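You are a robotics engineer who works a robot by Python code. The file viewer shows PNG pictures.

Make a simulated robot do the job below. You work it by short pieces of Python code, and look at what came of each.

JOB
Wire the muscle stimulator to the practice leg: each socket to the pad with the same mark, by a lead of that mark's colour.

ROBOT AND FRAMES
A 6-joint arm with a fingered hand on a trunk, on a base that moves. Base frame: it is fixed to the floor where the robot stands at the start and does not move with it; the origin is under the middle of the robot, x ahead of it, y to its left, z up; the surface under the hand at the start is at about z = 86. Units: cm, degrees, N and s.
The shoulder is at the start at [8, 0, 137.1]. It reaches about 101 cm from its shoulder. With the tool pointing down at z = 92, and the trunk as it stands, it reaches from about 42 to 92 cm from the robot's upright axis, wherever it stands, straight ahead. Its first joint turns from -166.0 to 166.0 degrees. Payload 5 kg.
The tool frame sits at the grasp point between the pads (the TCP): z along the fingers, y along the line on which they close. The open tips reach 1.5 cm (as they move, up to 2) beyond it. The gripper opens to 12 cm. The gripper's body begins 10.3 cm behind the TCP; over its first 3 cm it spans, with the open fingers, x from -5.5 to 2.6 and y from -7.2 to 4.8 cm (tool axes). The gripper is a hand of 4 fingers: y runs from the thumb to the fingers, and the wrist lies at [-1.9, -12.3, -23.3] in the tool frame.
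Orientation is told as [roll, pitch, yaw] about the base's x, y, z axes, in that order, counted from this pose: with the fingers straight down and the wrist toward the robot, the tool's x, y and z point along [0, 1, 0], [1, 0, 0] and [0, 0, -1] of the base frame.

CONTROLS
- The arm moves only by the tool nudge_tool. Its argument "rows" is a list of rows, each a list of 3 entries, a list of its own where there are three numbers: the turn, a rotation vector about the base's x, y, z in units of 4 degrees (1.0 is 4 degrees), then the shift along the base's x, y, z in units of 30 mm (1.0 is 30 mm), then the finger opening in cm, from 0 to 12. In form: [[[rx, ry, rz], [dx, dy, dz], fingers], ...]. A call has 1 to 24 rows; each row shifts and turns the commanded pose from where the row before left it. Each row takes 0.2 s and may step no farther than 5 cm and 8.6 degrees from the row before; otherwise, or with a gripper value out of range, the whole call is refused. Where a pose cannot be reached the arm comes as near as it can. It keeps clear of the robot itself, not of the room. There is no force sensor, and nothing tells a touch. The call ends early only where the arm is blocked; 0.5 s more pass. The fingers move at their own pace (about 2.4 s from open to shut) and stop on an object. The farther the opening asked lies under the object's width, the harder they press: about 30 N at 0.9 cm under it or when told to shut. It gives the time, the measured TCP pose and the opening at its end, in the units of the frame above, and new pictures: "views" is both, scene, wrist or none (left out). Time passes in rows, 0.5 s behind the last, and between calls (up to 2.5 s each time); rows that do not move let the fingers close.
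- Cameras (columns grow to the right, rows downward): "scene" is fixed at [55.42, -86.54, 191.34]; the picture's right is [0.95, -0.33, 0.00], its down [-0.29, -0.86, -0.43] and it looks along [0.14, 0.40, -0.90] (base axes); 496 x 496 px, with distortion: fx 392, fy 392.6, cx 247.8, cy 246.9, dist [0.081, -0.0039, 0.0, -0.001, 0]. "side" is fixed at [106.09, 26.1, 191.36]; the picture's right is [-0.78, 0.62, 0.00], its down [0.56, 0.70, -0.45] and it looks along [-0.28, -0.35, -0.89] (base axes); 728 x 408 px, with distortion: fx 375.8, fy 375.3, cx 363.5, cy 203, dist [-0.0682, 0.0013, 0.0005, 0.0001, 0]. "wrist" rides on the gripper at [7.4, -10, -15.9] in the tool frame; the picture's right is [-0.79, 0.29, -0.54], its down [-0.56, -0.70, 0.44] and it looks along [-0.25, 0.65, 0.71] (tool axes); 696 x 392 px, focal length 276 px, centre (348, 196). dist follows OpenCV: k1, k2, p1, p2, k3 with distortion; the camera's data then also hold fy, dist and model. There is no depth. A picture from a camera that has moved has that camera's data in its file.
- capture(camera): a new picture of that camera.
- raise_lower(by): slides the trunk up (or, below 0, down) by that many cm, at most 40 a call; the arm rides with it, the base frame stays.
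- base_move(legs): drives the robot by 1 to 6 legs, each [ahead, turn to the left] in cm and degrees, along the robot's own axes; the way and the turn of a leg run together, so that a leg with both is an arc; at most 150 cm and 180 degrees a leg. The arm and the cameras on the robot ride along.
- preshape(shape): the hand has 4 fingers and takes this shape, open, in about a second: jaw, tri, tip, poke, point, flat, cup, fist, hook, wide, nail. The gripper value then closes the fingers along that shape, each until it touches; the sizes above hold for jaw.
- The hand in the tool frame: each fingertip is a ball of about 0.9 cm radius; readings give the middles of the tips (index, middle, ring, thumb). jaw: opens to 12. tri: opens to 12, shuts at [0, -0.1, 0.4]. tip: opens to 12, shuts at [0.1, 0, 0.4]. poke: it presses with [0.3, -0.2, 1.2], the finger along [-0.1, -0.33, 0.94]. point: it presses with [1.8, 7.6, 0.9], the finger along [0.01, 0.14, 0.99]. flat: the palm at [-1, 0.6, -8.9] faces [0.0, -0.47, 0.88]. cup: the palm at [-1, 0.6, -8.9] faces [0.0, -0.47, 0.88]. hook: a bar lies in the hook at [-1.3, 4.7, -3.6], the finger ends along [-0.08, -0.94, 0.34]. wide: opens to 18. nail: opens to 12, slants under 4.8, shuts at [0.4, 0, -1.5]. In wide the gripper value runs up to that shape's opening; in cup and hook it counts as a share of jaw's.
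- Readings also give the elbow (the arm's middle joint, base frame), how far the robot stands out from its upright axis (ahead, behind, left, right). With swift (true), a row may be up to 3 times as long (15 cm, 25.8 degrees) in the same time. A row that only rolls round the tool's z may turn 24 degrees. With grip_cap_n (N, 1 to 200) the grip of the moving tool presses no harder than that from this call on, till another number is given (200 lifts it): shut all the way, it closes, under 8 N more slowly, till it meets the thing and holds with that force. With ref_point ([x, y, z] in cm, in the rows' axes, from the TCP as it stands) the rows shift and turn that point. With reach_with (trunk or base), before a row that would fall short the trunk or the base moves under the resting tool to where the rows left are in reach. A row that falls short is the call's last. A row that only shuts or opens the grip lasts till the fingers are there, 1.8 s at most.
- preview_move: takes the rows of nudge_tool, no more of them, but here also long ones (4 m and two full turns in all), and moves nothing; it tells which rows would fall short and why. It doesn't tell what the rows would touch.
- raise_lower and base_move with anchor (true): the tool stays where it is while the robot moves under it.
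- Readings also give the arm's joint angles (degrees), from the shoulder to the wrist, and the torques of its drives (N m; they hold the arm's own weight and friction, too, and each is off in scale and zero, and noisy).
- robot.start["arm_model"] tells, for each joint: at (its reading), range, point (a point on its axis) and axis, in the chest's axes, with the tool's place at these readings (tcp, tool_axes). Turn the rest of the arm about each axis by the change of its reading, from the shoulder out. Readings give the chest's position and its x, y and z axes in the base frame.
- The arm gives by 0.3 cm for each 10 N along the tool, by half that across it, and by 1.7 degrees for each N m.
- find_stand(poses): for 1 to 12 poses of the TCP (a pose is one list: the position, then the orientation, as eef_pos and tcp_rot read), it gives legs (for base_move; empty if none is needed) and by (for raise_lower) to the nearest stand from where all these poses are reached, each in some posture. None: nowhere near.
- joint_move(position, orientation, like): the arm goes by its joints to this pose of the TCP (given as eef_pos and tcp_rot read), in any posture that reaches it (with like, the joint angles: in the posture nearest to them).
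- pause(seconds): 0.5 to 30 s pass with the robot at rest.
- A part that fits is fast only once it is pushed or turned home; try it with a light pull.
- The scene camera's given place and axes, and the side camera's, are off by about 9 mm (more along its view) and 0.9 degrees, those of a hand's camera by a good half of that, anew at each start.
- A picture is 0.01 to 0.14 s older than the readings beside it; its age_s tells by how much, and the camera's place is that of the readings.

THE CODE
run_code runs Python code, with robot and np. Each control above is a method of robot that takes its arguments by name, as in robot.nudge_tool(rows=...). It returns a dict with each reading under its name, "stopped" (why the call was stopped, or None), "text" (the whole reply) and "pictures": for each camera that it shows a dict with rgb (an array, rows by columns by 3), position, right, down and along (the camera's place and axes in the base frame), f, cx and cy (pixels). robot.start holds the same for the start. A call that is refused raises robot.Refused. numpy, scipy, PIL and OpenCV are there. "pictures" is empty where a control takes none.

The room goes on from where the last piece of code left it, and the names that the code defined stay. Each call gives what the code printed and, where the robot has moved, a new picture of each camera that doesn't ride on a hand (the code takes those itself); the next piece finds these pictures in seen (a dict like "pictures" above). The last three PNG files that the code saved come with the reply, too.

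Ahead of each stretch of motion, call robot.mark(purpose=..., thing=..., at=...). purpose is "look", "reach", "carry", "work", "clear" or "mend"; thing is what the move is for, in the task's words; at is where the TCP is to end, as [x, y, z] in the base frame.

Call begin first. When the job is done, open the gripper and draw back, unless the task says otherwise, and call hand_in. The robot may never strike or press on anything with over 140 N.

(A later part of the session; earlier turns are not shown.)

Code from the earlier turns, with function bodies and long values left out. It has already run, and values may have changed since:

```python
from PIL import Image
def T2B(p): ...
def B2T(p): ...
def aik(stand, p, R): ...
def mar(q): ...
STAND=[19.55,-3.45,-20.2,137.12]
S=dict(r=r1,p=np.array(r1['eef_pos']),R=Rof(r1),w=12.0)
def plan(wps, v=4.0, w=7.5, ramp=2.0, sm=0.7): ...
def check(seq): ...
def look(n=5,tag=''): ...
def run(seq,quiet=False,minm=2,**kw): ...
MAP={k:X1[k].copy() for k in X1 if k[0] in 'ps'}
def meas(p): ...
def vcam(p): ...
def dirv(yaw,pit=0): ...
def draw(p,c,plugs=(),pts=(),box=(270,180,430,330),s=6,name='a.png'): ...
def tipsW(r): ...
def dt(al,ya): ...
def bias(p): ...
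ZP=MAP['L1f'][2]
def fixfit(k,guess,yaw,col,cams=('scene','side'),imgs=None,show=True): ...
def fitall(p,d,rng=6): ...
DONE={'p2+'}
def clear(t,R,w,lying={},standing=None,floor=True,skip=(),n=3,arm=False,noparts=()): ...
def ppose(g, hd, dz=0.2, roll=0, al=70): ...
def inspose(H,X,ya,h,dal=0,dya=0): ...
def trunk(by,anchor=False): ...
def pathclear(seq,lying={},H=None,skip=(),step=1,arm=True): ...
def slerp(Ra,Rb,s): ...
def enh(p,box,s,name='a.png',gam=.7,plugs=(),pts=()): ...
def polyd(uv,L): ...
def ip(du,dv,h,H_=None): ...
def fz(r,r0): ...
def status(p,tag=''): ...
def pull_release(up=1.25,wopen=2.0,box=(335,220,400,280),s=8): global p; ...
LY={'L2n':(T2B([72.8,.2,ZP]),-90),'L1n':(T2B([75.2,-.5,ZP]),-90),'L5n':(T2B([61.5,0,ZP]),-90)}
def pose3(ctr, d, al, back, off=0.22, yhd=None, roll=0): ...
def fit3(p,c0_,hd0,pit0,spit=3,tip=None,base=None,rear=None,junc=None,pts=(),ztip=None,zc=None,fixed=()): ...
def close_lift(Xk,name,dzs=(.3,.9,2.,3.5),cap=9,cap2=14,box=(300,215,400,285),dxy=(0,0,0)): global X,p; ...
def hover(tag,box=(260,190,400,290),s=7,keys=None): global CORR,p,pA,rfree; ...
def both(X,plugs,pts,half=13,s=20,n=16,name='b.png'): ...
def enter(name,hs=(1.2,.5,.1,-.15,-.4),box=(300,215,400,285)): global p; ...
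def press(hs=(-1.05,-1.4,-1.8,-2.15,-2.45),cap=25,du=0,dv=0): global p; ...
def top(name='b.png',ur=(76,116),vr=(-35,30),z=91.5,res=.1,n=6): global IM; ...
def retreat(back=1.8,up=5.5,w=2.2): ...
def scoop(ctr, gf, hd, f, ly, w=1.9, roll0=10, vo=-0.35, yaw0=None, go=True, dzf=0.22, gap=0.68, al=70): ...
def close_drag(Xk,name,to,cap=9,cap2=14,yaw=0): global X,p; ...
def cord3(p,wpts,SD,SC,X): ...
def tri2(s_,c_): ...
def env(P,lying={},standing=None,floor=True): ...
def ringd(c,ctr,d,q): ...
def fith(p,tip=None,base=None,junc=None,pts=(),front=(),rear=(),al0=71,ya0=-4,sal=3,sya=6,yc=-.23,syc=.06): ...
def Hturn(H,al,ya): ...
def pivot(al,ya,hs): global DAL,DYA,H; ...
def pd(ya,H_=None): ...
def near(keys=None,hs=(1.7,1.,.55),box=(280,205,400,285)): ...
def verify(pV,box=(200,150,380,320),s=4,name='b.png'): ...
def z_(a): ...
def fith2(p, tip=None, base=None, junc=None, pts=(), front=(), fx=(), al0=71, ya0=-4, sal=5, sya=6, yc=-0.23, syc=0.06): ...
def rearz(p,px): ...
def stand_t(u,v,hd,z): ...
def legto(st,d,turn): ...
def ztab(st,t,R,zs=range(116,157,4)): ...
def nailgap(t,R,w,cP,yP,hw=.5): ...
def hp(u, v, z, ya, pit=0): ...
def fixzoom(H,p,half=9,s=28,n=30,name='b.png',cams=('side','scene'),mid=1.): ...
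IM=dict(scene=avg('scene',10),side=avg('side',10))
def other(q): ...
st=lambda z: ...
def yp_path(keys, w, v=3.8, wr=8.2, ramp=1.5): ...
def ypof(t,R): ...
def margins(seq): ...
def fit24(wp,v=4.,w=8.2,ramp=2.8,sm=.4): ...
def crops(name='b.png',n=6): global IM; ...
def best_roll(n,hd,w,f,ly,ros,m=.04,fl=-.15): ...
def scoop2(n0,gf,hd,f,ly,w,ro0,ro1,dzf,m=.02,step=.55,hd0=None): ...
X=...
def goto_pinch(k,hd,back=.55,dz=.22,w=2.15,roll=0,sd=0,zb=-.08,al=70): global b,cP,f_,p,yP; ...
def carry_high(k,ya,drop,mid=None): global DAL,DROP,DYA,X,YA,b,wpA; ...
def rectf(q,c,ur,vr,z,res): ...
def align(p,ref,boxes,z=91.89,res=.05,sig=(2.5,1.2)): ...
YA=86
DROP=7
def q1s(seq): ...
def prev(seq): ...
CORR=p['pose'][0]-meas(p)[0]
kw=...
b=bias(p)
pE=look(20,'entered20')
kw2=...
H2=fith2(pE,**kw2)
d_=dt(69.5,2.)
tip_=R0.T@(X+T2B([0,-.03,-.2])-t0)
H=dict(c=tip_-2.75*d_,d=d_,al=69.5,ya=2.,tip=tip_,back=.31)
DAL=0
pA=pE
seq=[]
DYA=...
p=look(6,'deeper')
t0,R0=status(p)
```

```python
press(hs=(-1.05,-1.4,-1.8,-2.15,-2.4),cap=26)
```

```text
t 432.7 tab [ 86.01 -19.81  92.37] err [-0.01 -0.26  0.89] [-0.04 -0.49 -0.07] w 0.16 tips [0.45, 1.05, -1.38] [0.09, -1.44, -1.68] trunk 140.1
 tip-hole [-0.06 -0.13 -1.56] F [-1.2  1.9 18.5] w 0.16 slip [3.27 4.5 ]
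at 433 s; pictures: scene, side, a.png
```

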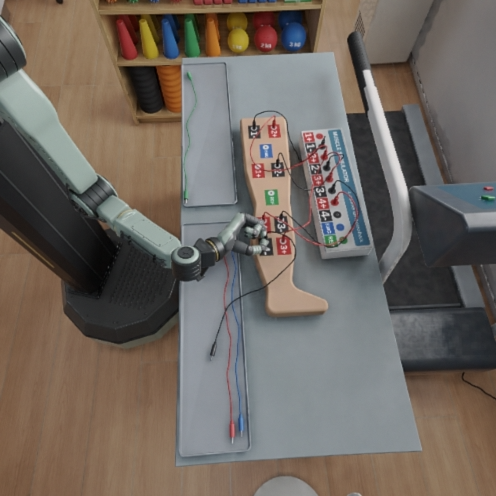

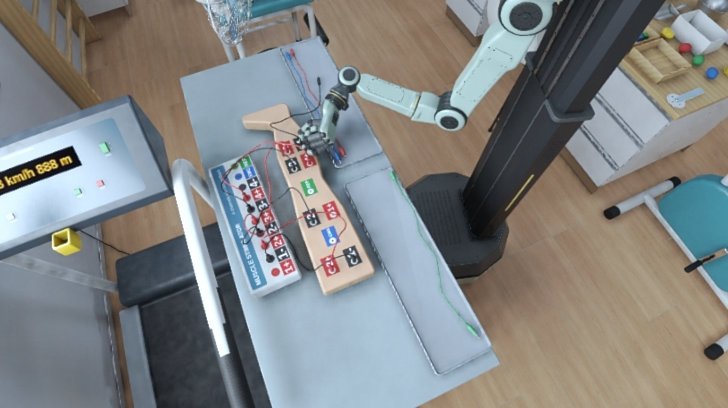

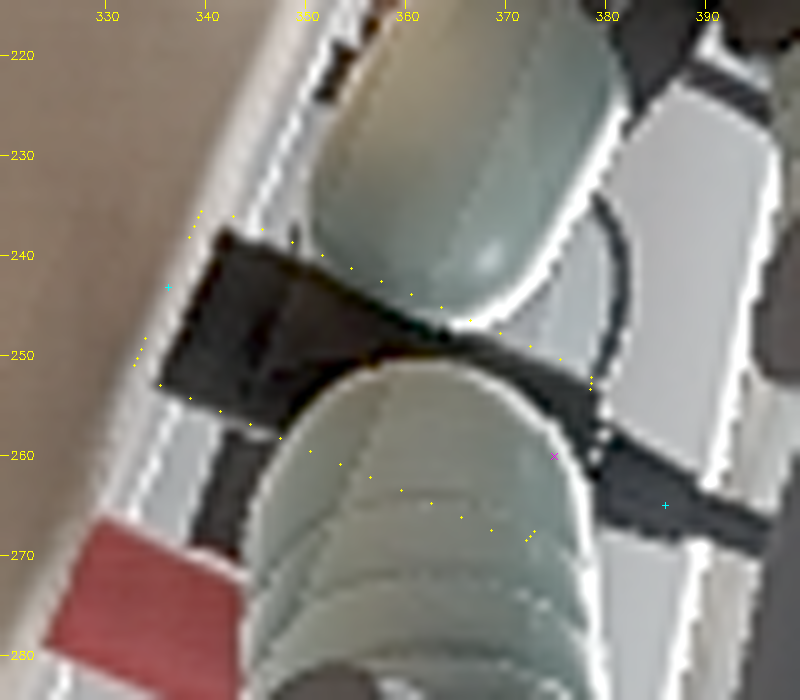

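```python
pull_release(up=1.17,wopen=1.8,box=(325,220,400,280)); DONE.add('p4-')
seq=plan(retreat(w=2.0),v=3); print(pathclear(seq,LY,skip=('p4-',))); r=run(seq); pV=look(4,'verify p4-'); verify(pV,box=(200,150,400,330),s=5,name='c.png')
top('b.png',ur=(58,100),vr=(-56,0),z=87.3,res=.08,n=10); cP,yP=fixfit('R3f',T2B([68.9,-48.6,ZP]),-107,'black',imgs=IM)
```

```text
t 433.6 tab [ 86.08 -19.76  92.69] err [ 0.06 -0.21  0.04] [ 0.08 -0.2  -0.08] w 0.18 tips [0.48, 0.91, -1.39] [0.29, -1.44, -1.61] trunk 140.06
pull F [ 1.4 -0.8 -5. ] rise 0.32
t 434.7 tab [ 86.05 -19.76  92.37] err [ 0.03 -0.21  0.02] [-0.01  0.01 -0.18] w 0.85 tips [0.64, 1.31, -1.33] [0.36, -1.73, -1.54] trunk 140.08
((0.66, 'leg', 'idx1'), 0)
t 436.5 tab [ 84.2  -19.44  97.94] err [-0.02 -0.02  0.09] [-0.    0.11 -0.19] w 2.07 tips [0.44, 1.93, -1.45] [0.28, -2.01, -1.66] trunk 140.08
R3f scene [ 68.71 -48.36] -105.4 0.76
R3f side [ 68.69 -48.78] -105.0 1.07
at 437 s; pictures: scene, side, a.png, c.png, b.png
```

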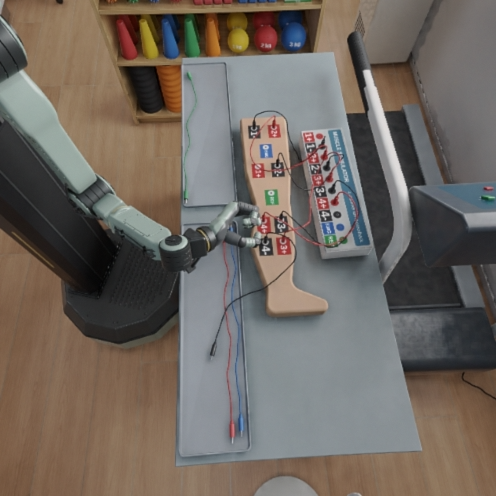

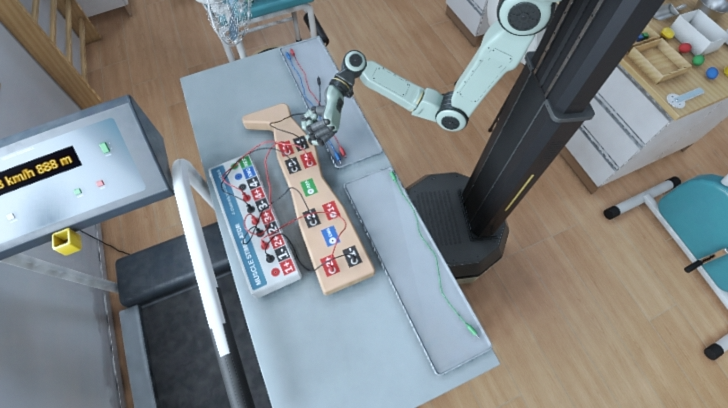

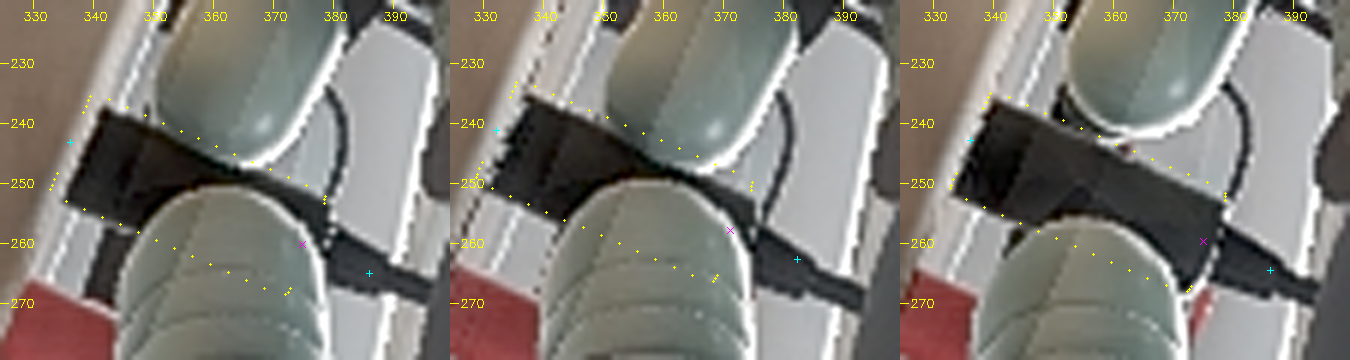

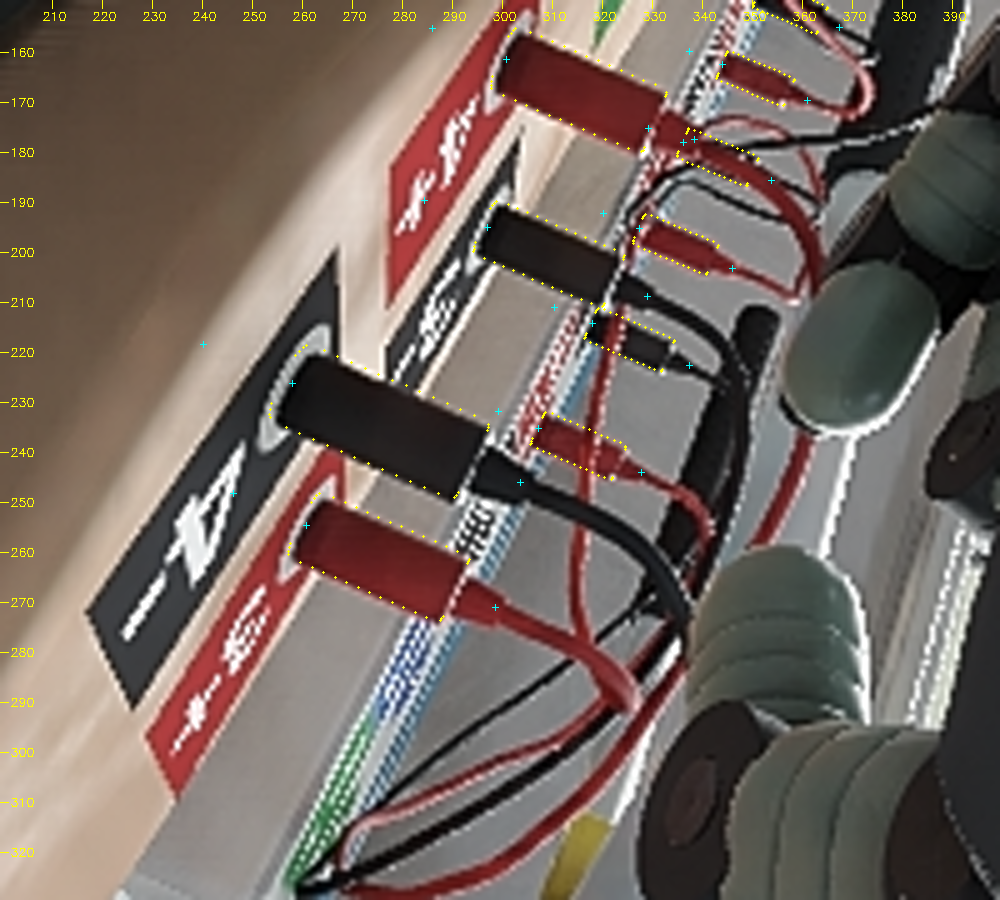

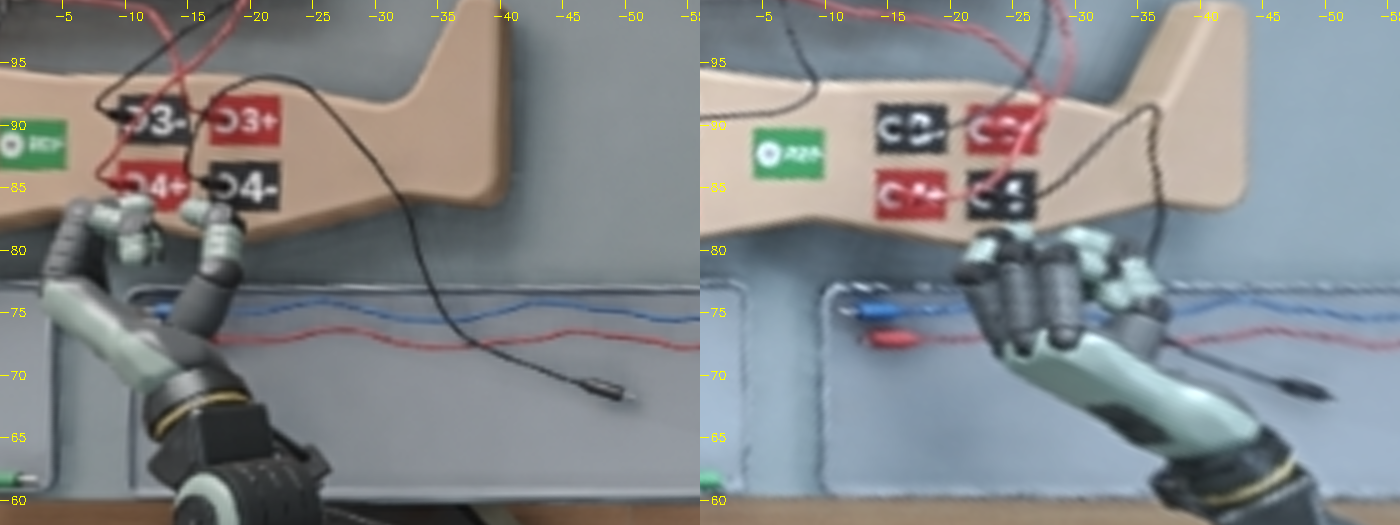

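```python
cP=cP+T2B([.3,0,0]); LY['R3f']=(cP,yP)
for zt in(146,148,150):
    st_=list(STAND[:3])+[zt]; o=[]
    for hd in(-96,-92,-88,-84):
        q=aik(st_,*ppose(cP-.55*dirv(yP),hd)); q2=aik(st_,*ppose(cP-.55*dirv(yP),hd,3.2)); o.append('%d:%s'%(hd,'--' if q is None else '%d/%d el%d'%(mar(q),mar(q2),q[2])))
    print(zt,' '.join(o))
```

```text
146 -96:14/8 el32 -92:14/8 el38 -88:14/9 el44 -84:15/10 el48
148 -96:10/12 el18 -92:16/12 el30 -88:18/12 el37 -84:18/13 el43
150 -96:-- -92:-- -88:17/16 el27 -84:22/16 el35
at 437 s; pictures: none, as the robot has not moved
```

```python
robot.mark(purpose='reach',thing='far plug of the black lead 4-',at=[float(x) for x in ppose(cP,-90)[0]])
r=trunk(8.2)
tH,RH=ppose(cP-.55*dirv(yP),-89,3.2); k0=ypof(S['p'],S['R']); k1=list(ypof(tH,RH)); k1[3]-=360 if k1[3]>0 else 0; print(np.round(k0,1),np.round(k1,1))
wpA=yp_path([k0,(80.5,-24,108,25,42),(75,-33,105,-65,68),(70.5,-43,97,-140,84),k1],2.1); wpA[-1]=(tH,RH,2.1)
seq,kw_=fit24(wpA); print(check(seq),min(q1s(seq)),pathclear(seq,LY)); assert min(q1s(seq))>-12
r=run(seq,minm=5,**kw_); p=look(2); p=look(8,'R3f hover'); print(r['joint angles'])
f_=fitall(p,{'R3f':LY['R3f']})
draw(p,vcam(p),[(c_,dirv(y)) for c_,y in f_.values()],[],(270,200,410,320),7)
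```

```text
t 438.1 trunk 148.05 tab [ 84.21 -19.5  106.1 ] err [-0.01 -0.08  0.05] w 2.07 None
[ 82.6 -19.4 106.3  86.2   1.1] [  69.1  -48.    90.5 -175.    90.5]
rows 24 max deg, cm [13.4  2.9]
(24, 'margin', np.float64(9.1), 'min|q6|', 79, 'maxstep', 17) 4 ((2.11, 'R3f', 'idx1'), 23)
t 443.3 tab [ 69.08 -48.37  88.85] err [ 0.01 -0.14 -0.02] [-0.21  0.3   0.1 ] w 2.1 tips [0.44, 1.93, -1.45] [0.27, -2.03, -1.55] trunk 148.05
[19.6, 37.5, 0.0, 45.5, -37.1, -102.5, 147.0]
R3f [ 69.19 -48.52] -105.6 19 0.1
at 443 s; pictures: scene, side, a.png
```

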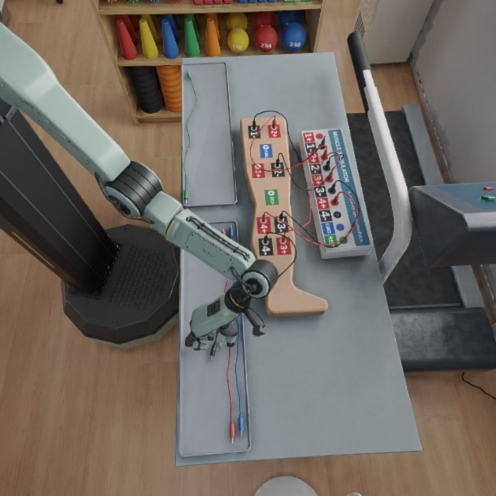

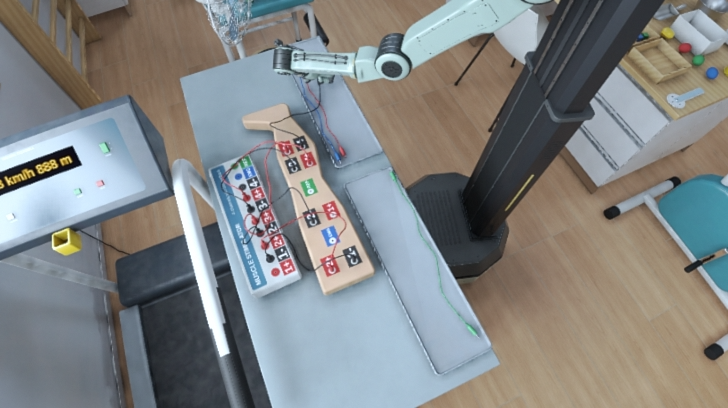

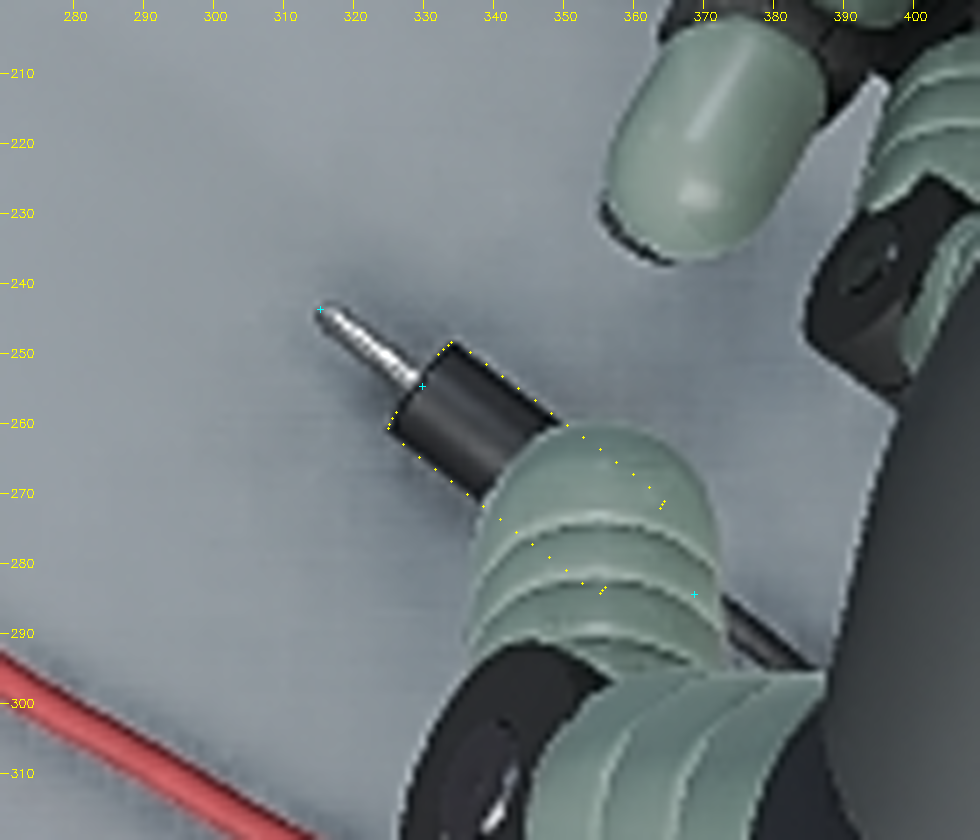

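```python
goto_pinch('R3f',-90,back=.6,w=2.1,zb=.0)
```

```text
[ 0.01 -0.1   0.04] [(-0.26, 'table', 'idx1'), (0.27, 'R3f', 'th1'), (1.75, 'rimR', 'th2'), (8.71, 'leg', 'wrist')] [np.float64(0.39), np.float64(0.41)] [ 20.  41.  33. -36. -96. 153.]
t 444.4 tab [ 69.25 -48.09  86.07] err [-0.02 -0.04  0.18] [0.15 0.17 0.09] w 2.07 tips [0.44, 1.93, -1.45] [0.27, -2.03, -1.55] trunk 148.28
[[ 67.31 -48.01  87.58]
 [ 71.27 -47.82  87.62]]
R3f [ 69.1  -48.47] -104.7 36 0.13
pinch: along -0.60  side(+=index) -0.08  dz 0.38  hand hd -90.0 plug -104.7
at 444 s; pictures: scene, side, a.png
```

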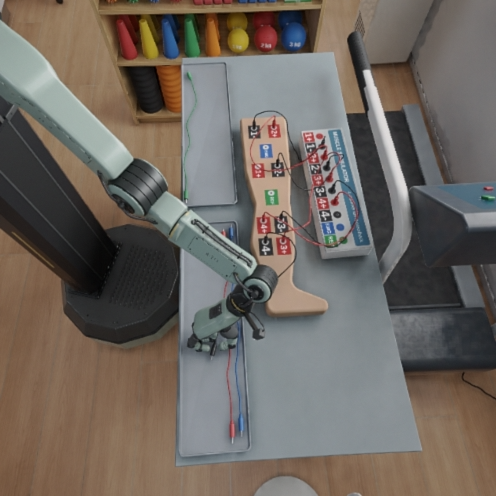

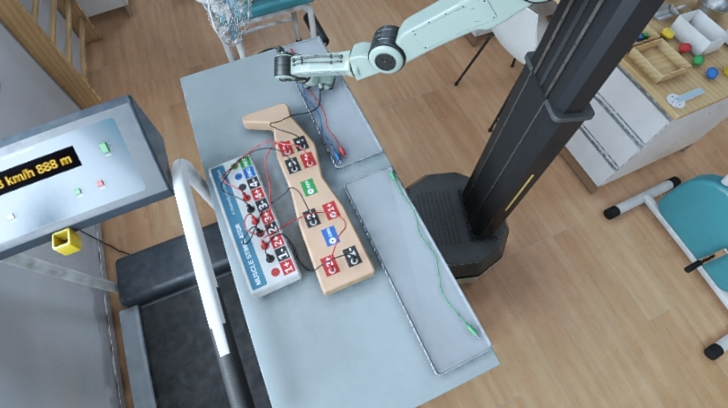

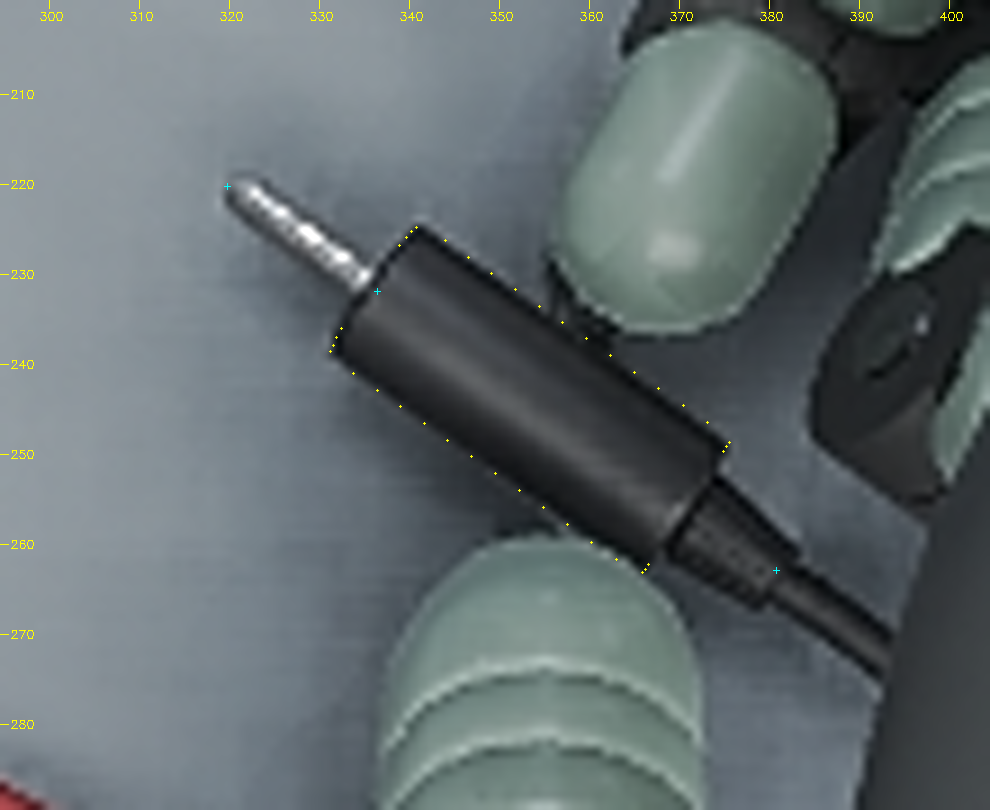

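```python
def close_lift2(Xk,name,sink=0.,dzs=(.3,.9,2.,3.3),dxy=(0,0,0),cap=9,cap2=14,shift=(0,0,0)):
    global p,X
    p0=S['p']-[0,0,sink]+T2B(shift); R=S['R']
    r=run([(p0,R,0.)]*3,grip_cap_n=cap); print(tipsW(r)[:,2])
    if r['width']>.3:
        X=MAP[Xk]; robot.mark(purpose='carry',thing=name,at=[float(x) for x in X+[0,0,4]])
        r=run([(p0+[0,0,z]+T2B(dxy)*z/dzs[-1],R,0.) for z in dzs],grip_cap_n=cap2)
    p=look(4,'lift '+Xk); enh(p,(300,215,400,285),9,gam=.8)
del LY['R3f']; close_lift2('s4-','far plug of the black lead to socket 4-',sink=.08,dxy=(.3,.6,0))
```

```text
t 445.7 tab [ 69.28 -48.03  85.85] err [0.02 0.01 0.04] [0.15 0.17 0.09] w 0.72 tips [0.61, 0.98, -1.53] [0.3, -1.41, -1.86] trunk 148.26
[87.49 87.7 ]
t 447.1 tab [ 69.54 -47.48  89.12] err [-0.02 -0.04  0.01] [0.15 0.17 0.09] w 0.41 tips [0.6, 1.01, -1.42] [0.3, -1.51, -1.73] trunk 148.26
at 447 s; pictures: scene, side, a.png
```

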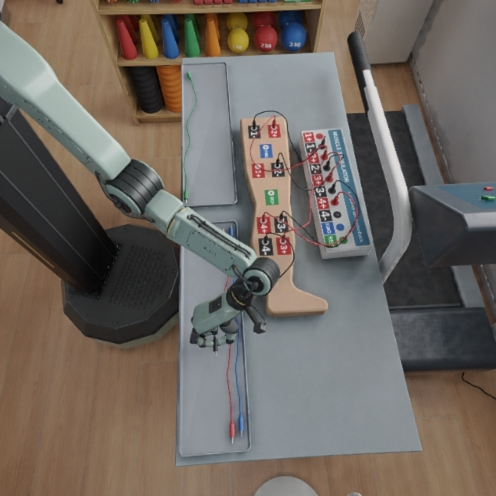

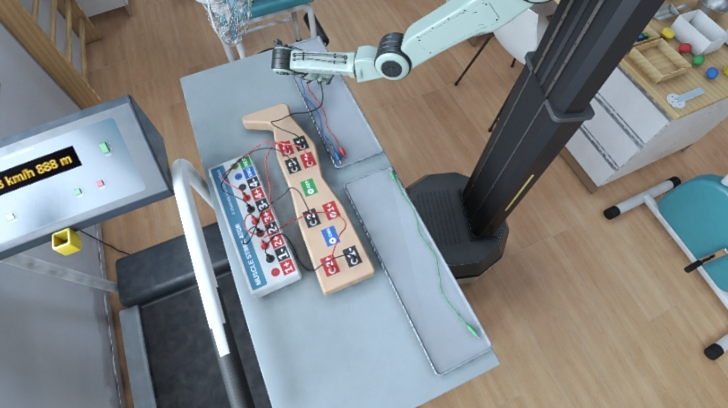

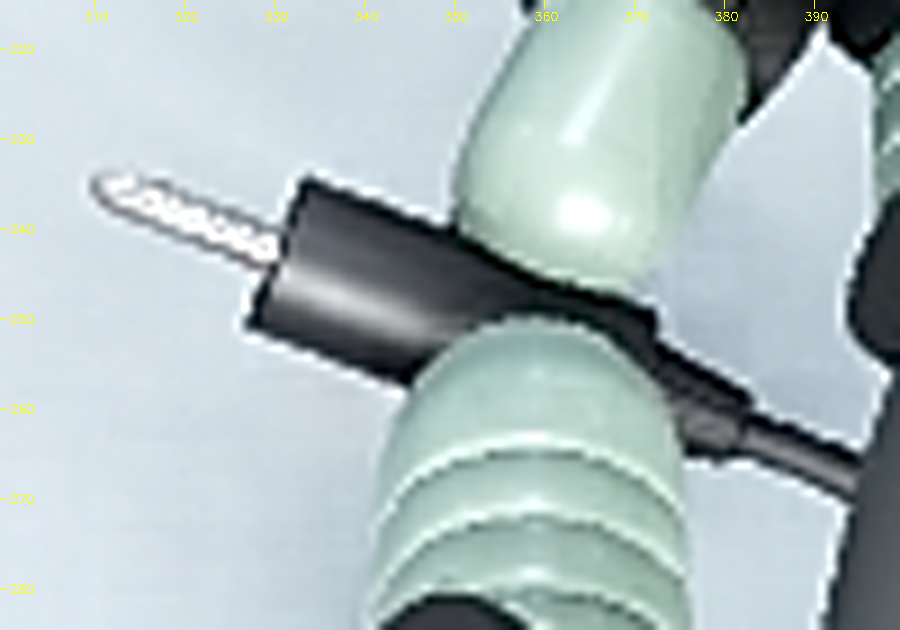

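```python
p['pose']=meas(p); H=fith2(p,tip=(309.5,234.6),base=(330,242.3),junc=(382,261.8),pts=[(328,251.3),(335,254),(343,256.8),(335,234.4),(345,238),(368,247.4)],yc=-.28,ya0=-3,al0=70.5,sal=3)
def carry_high(k,ya,drop,mid=None,bb=(-.1,.15,0),dal=0):
    global YA,DAL,DYA,b,X,DROP,wpA
    YA=ya; DAL=dal; DYA=0; b=(T2B(bb),np.eye(3)); X=MAP[k]; DROP=drop
    tE,RE,_=ip(0,0,2.6+DROP); kE=ypof(tE,RE); k0=list(ypof(S['p'],S['R'])); k0[3]-=360 if k0[3]>0 else 0; print(np.round(k0,1),np.round(kE,1),aik(STAND,tE,RE).round())
    dv=kE[1]+4.5; dz=kE[2]-126; du0=k0[0]-67; dv0=k0[1]+45
    mid=mid or [(70.5+du0,-40+dv0,97,-148,85),(78+du0*.6,-33+dv0*.7,105,-80,77),(87,-28+dv*.3+dv0*.4,112+dz*.4,0,66),(97,-19+dv*.6+dv0*.2,119+dz*.8,72,35),(103.5,-9+dv*.9,124+dz,kE[3]-9,kE[4]+5)]
    wpA=yp_path([k0]+mid+[kE],0.); wpA[-1]=(tE,RE,0.); seq,kw_=fit24(wpA); print(check(seq),min(q1s(seq)),pathclear(seq,LY)); return seq,kw_
seq,kw_=carry_high('s4-',117,26)
print('cord span',max(np.linalg.norm(a+R_@(H['c']-2.15*H['d'])-MAP['p4-']-[0,0,3.5]) for a,R_,_ in seq))
r=run(seq,minm=4,**kw_); p=look(4,'high over s4-'); Image.fromarray(p['rgb']).save('a.png'); crops()
```

```text
in hand [ 0.83 -0.32 -0.93 70.17 -1.56] sd [0.04 0.06 0.1  2.72 1.68] tip [ 3.42 -0.39  0.  ] worst 2.3 back 0.61 off 0.42 tip-hole [-36.63 -38.08  -1.6 ] dir [ 0.03 -1.   -0.  ] [ 0.2  0.2  1.  -0.4  0.4 -1.3 -2.3 -0.3  1.5 -0.2 -0.1 -0.3 -0.4 -0.1  0.2]
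[  69.6  -47.3   90.7 -176.1   90.4] [106.1 -12.8 123.9 117.    0.3] [  10.   55.   50.   76.  -97. -152.]
rows 24 max deg, cm [15.1  4.2]
(24, 'margin', np.float64(6.4), 'min|q6|', 91, 'maxstep', 16) 17 ((3.69, 'table', 'idx1'), 0)
cord span 38.40649003623858
t 452.4 tab [107.47 -12.06 123.86] err [-0.08 -0.04  0.14] [0.09 0.13 0.  ] w 0.35 tips [0.47, 0.96, -1.39] [0.3, -1.33, -1.66] trunk 148.26
at 453 s; pictures: scene, side, a.png, b.png
```

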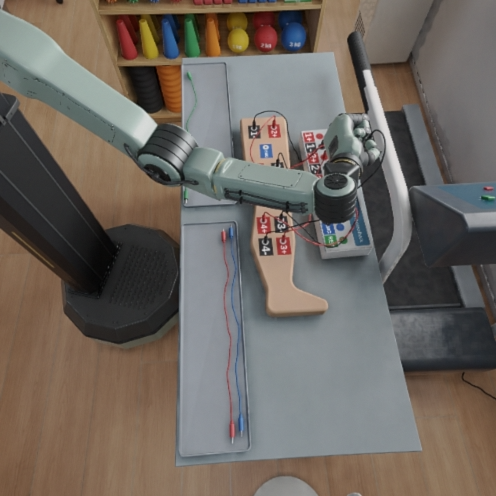

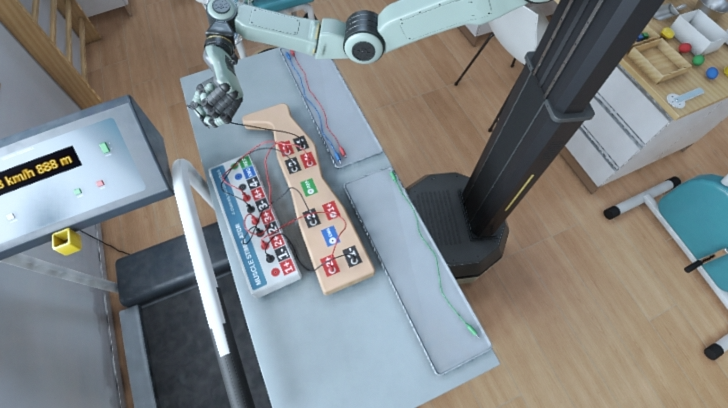

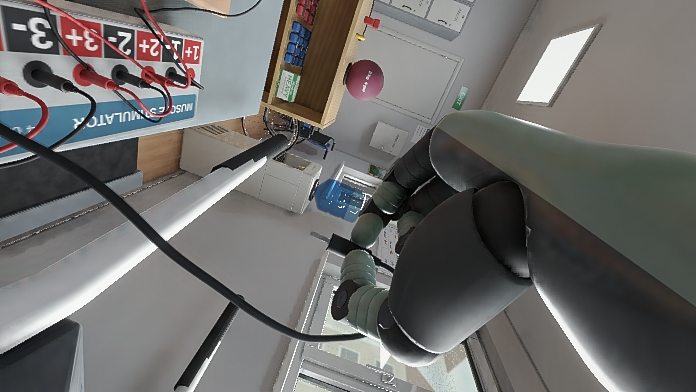

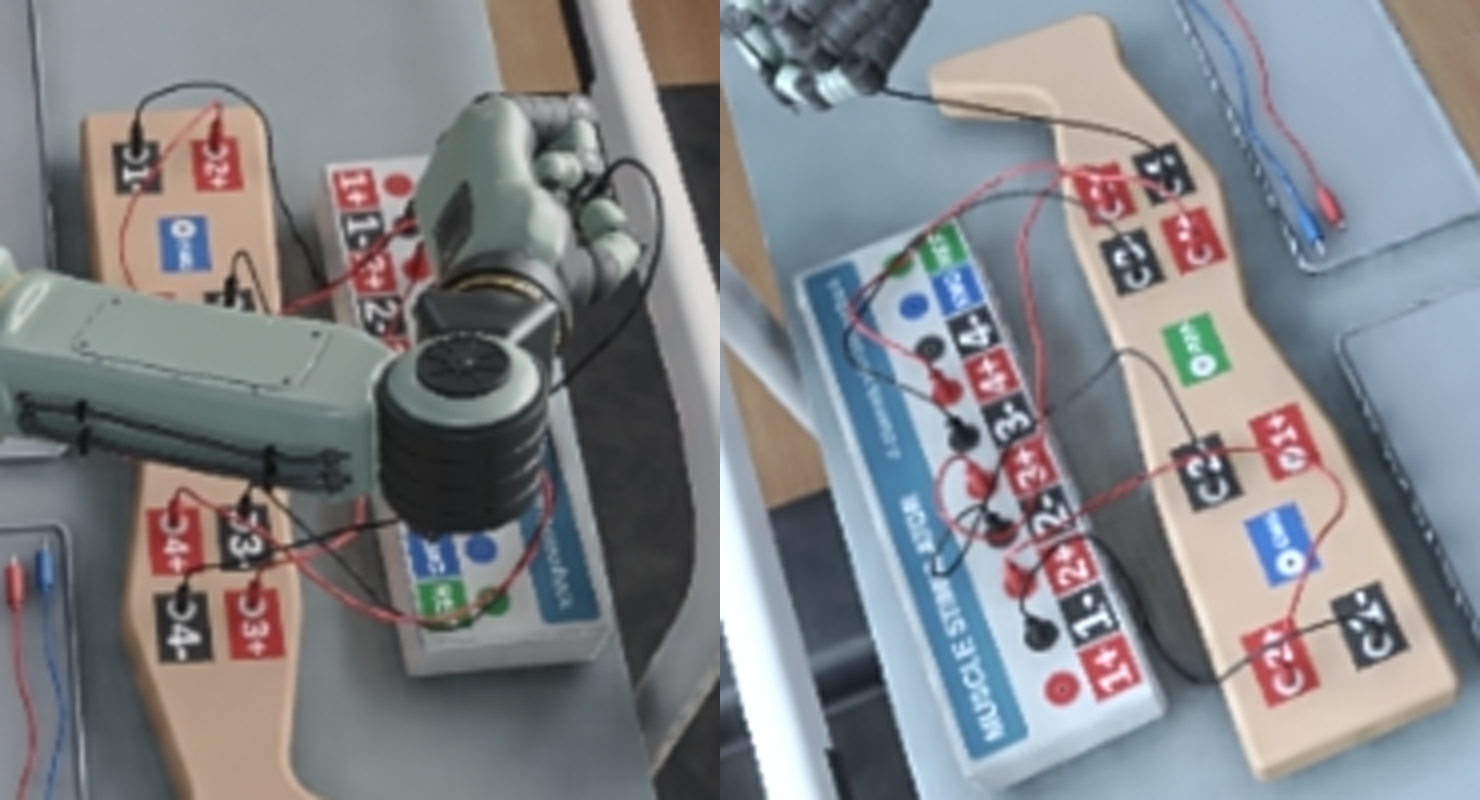

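```python
r=trunk(-DROP-.1); hover('over s4-',box=(200,150,400,330),s=5); crops()
t0,R0=p['pose']; enh(p,(295,218,395,278),10,name='c.png',gam=.6,plugs=[(t0+R0@H['c'],R0@H['d'])])
```

```text
t 456.4 trunk 122.15 tab [107.4  -12.07  97.78] err [-0.15 -0.05  0.16] w 0.35 None
   p2- [365.23  17.82] [ 0.22 -1.2 ] r 0.94 n 38 rms 0.032 con 52
   s3- [304.61 178.76] [-0.11 -0.91] r 1.06 n 40 rms 0.056 con 66
   s4+ [290.17 195.44] [-0.18 -0.72] r 1.14 n 42 rms 0.018 con 93
   s4- [269.18 220.62] [-0.16 -0.57] r 1.15 n 48 rms 0.015 con 136
   sEMG [236.65 259.83] [-0.12 -0.44] r 1.17 n 48 rms 0.009 con 126
pnp ['s4-', 'sEMG'] [-0.08  0.2   0.09] res 0.4
tip-hole [-0.11  0.03  2.79] bias [-0.21  0.18  0.29]
at 456 s; pictures: scene, side, a.png, b.png, c.png
```

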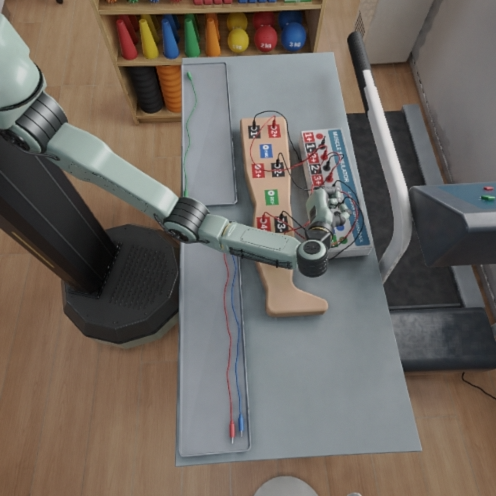

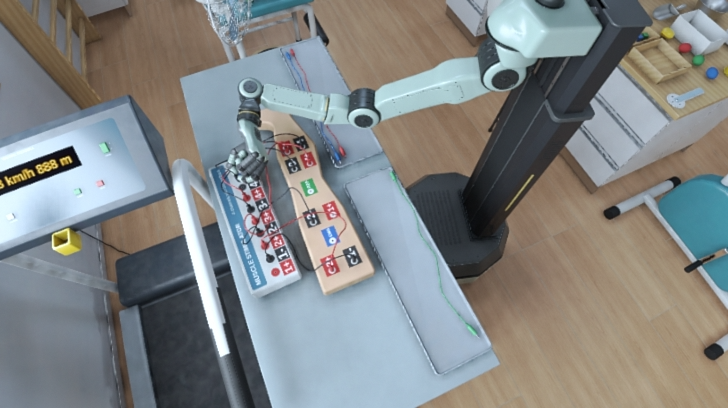

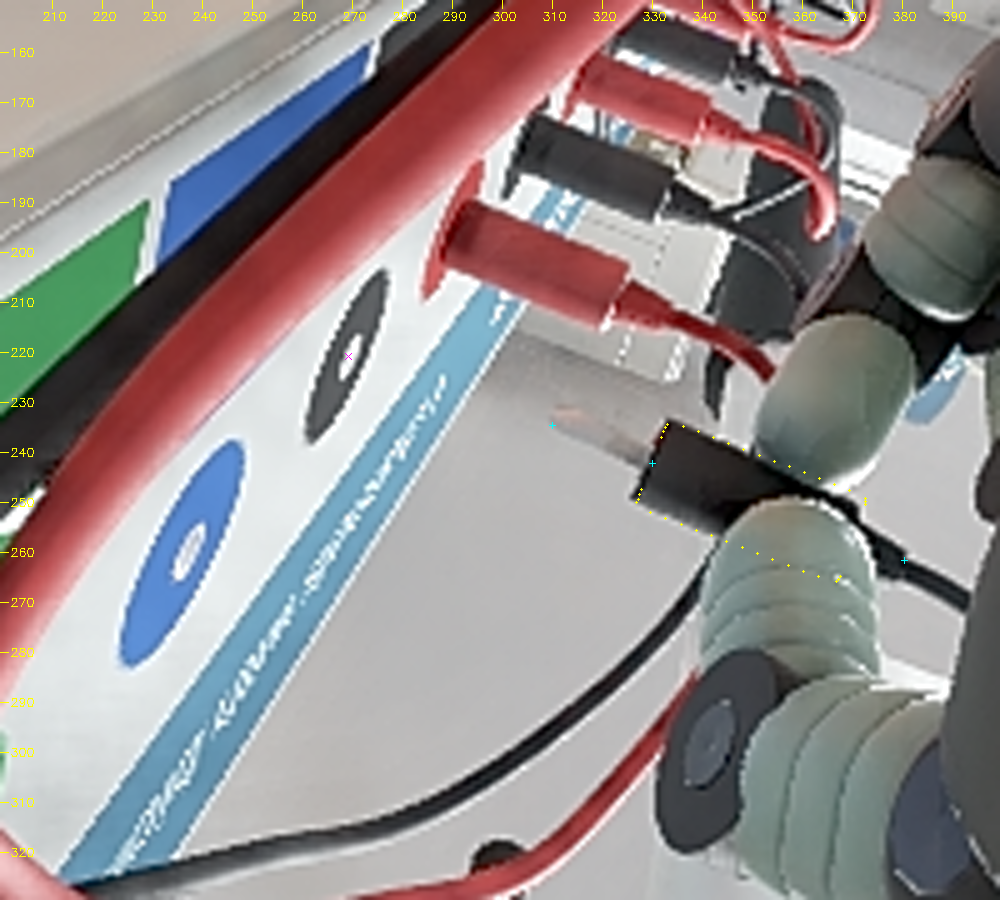

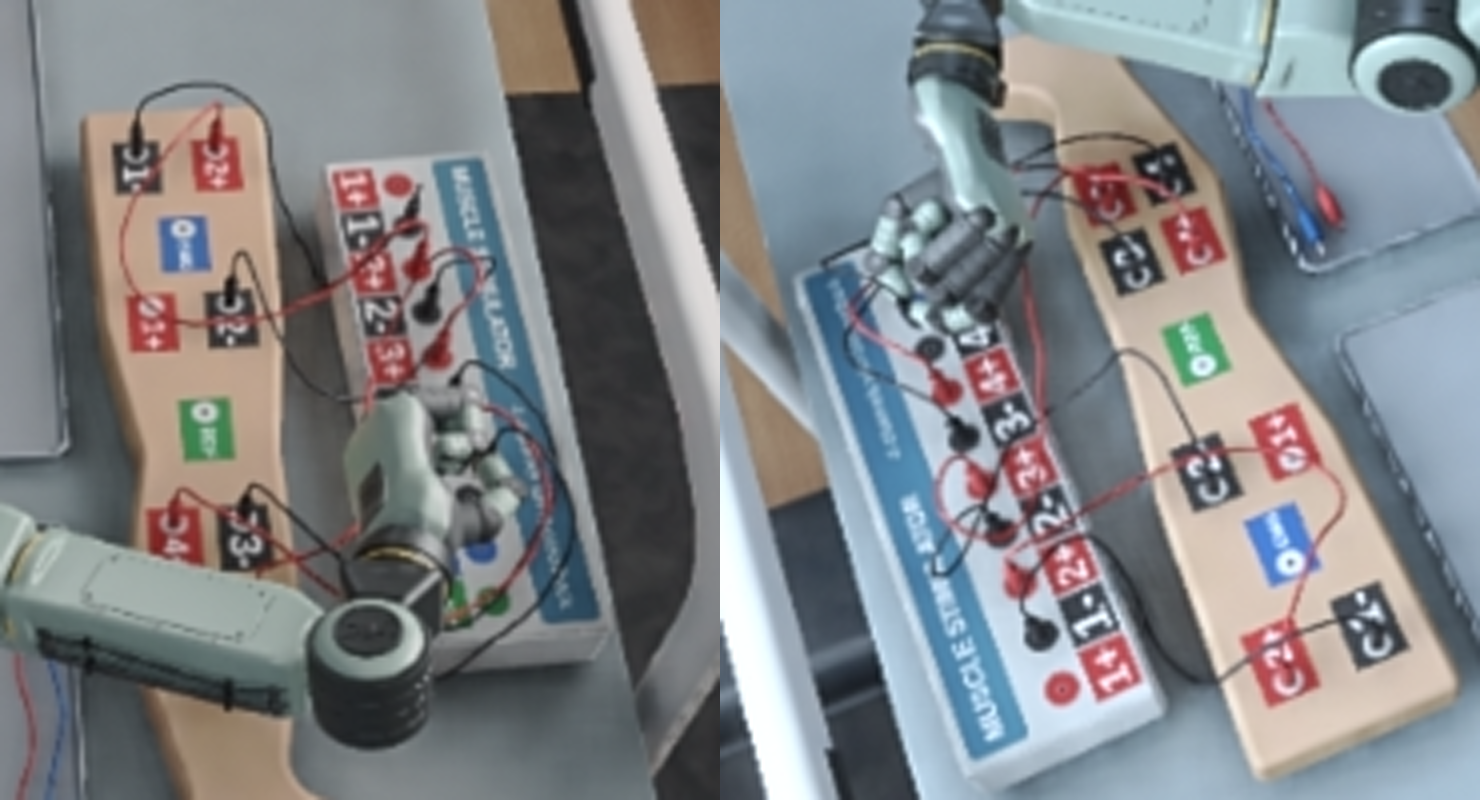

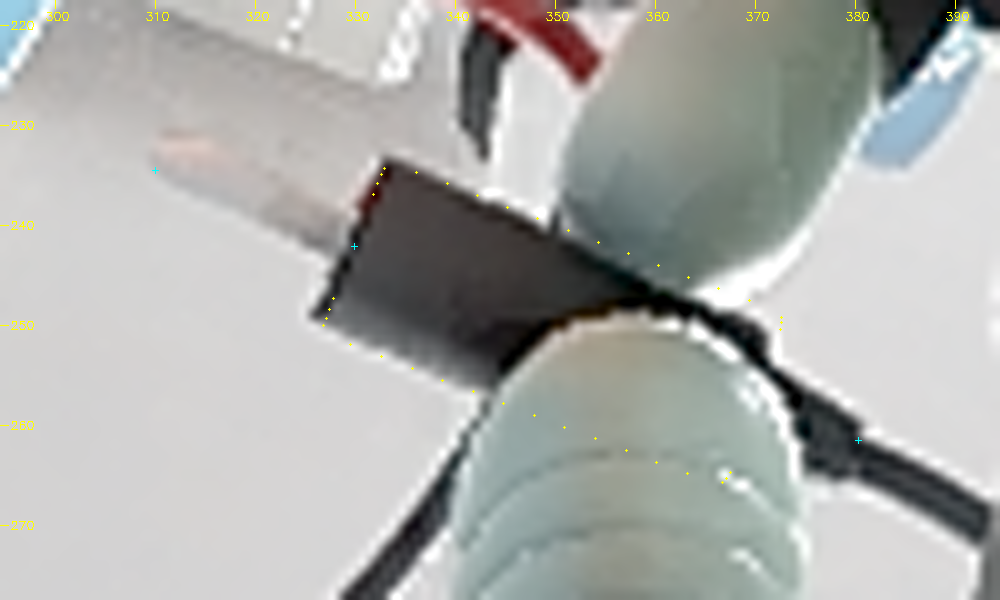

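```python
kw=dict(tip=(309.5,232),base=(329,241),junc=(379.3,263),pts=[(327,250),(335,253.4),(342,256.5),(335,233.5),(345,237.8)],yc=-.29,ya0=0,al0=71,sal=2)
H=fith2(p,**kw); fixzoom(H,p,half=11,s=23); b=bias(p); DYA=-1
print(clear(*inspose(H,X,YA,-1.7,DAL,DYA),.5,LY,arm=True,n=5))
```

```text
in hand [ 0.91 -0.31 -0.88 70.95  1.1 ] sd [0.04 0.06 0.1  1.88 1.28] tip [ 3.51 -0.26  0.02] worst 1.0 back 0.69 off 0.46 tip-hole [-0.19  0.15  2.7 ] dir [-0.03  0.04 -1.  ] [-0.1  0.3  0.2 -0.4 -0.1 -1.  -0.6  0.4  0.6  0.1 -0.5 -0.5 -0.   0.2]
[(0.77, 'stim', 'idx1'), (0.9, 'leg', 'cam'), (1.2, 's4+', 'idx1'), (4.01, 'table', 'cam'), (4.71, 's3-', 'idx2')]
at 456 s; pictures: b.png
```

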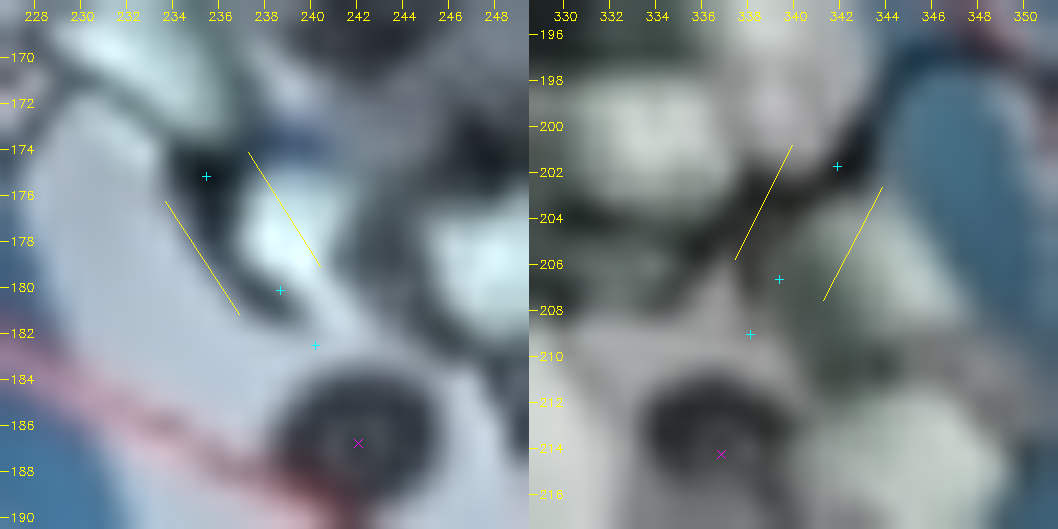

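```python
kw.update(yc=-.33); H=fith2(p,**kw); YA=116
print(clear(*inspose(H,X,YA,-1.7,DAL,DYA),.5,LY,arm=True,n=4))
enter('black lead plug into socket 4-',hs=(1.9,1.1,.45,.05,-.25,-.5))
```

```text
in hand [ 0.92 -0.34 -0.92 70.87  1.15] sd [0.04 0.05 0.09 1.88 1.27] tip [ 3.52 -0.28 -0.02] worst 0.8 back 0.69 off 0.42 tip-hole [-0.21  0.11  2.7 ] dir [-0.03  0.04 -1.  ] [-0.   0.4  0.3 -0.5 -0.2 -0.8 -0.5  0.3  0.5  0.1 -0.5 -0.3 -0.1  0.2]
[(0.77, 'stim', 'idx1'), (1.09, 'leg', 'cam'), (1.09, 's4+', 'idx1'), (4.05, 'table', 'cam')]
(6, 'margin', np.float64(15.0), 'min|q6|', 94, 'maxstep', 1) [(0.57, 'stim', 'idx1'), (1.03, 'leg', 'cam'), (1.09, 's4+', 'idx1')]
t 458.0 tab [107.62 -12.07  94.74] err [-0.07  0.01  0.31] [0.39 0.09 0.08] w 0.34 tips [0.47, 0.96, -1.39] [0.3, -1.33, -1.66] trunk 122.15
 tip-hole [ 0.11  0.03 -0.36] F [0.4 0.3 2. ] w 0.34 slip [3.1  1.69]
rear [7.27 0.82]
at 458 s; pictures: scene, side, a.png
```

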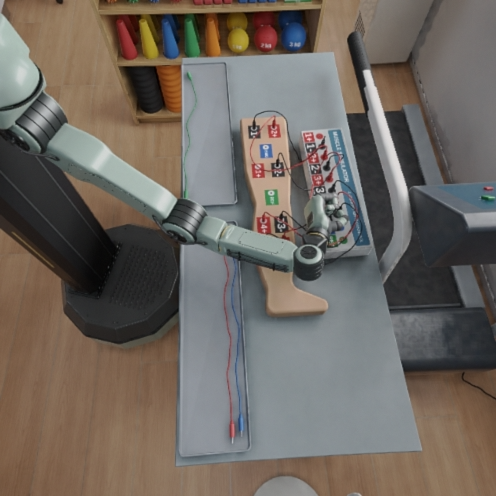

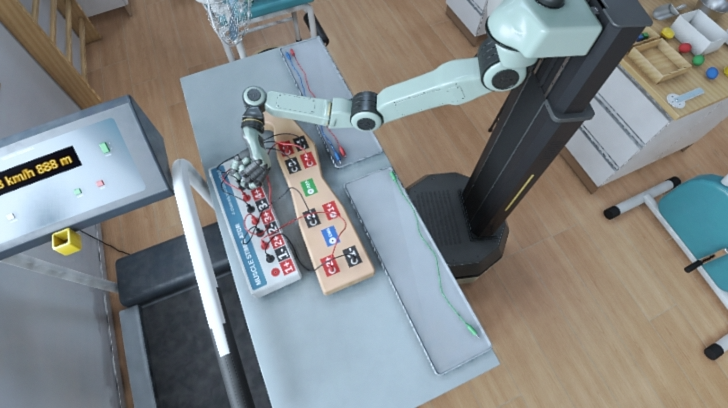

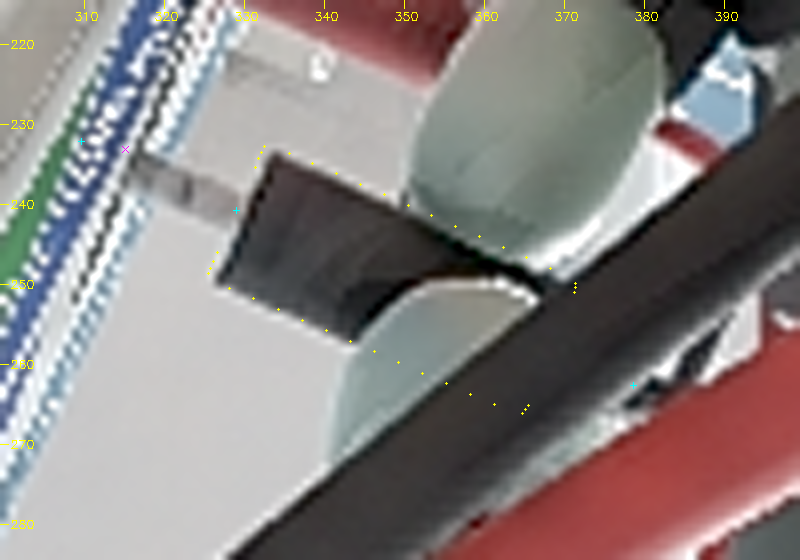

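```python
press(hs=(-.85,-1.25,-1.7,-2.1,-2.5),cap=25,du=-.05)
```

```text
t 459.4 tab [107.56 -12.16  93.39] err [-0.08 -0.07  0.96] [ 0.34 -0.5   0.18] w 0.26 tips [0.43, 1.05, -1.4] [0.1, -1.34, -1.69] trunk 122.21
 tip-hole [ 0.07 -0.05 -1.69] F [ 0.5  0.9 15. ] w 0.26 slip [9.82 4.6 ]
at 459 s; pictures: scene, side, a.png
```

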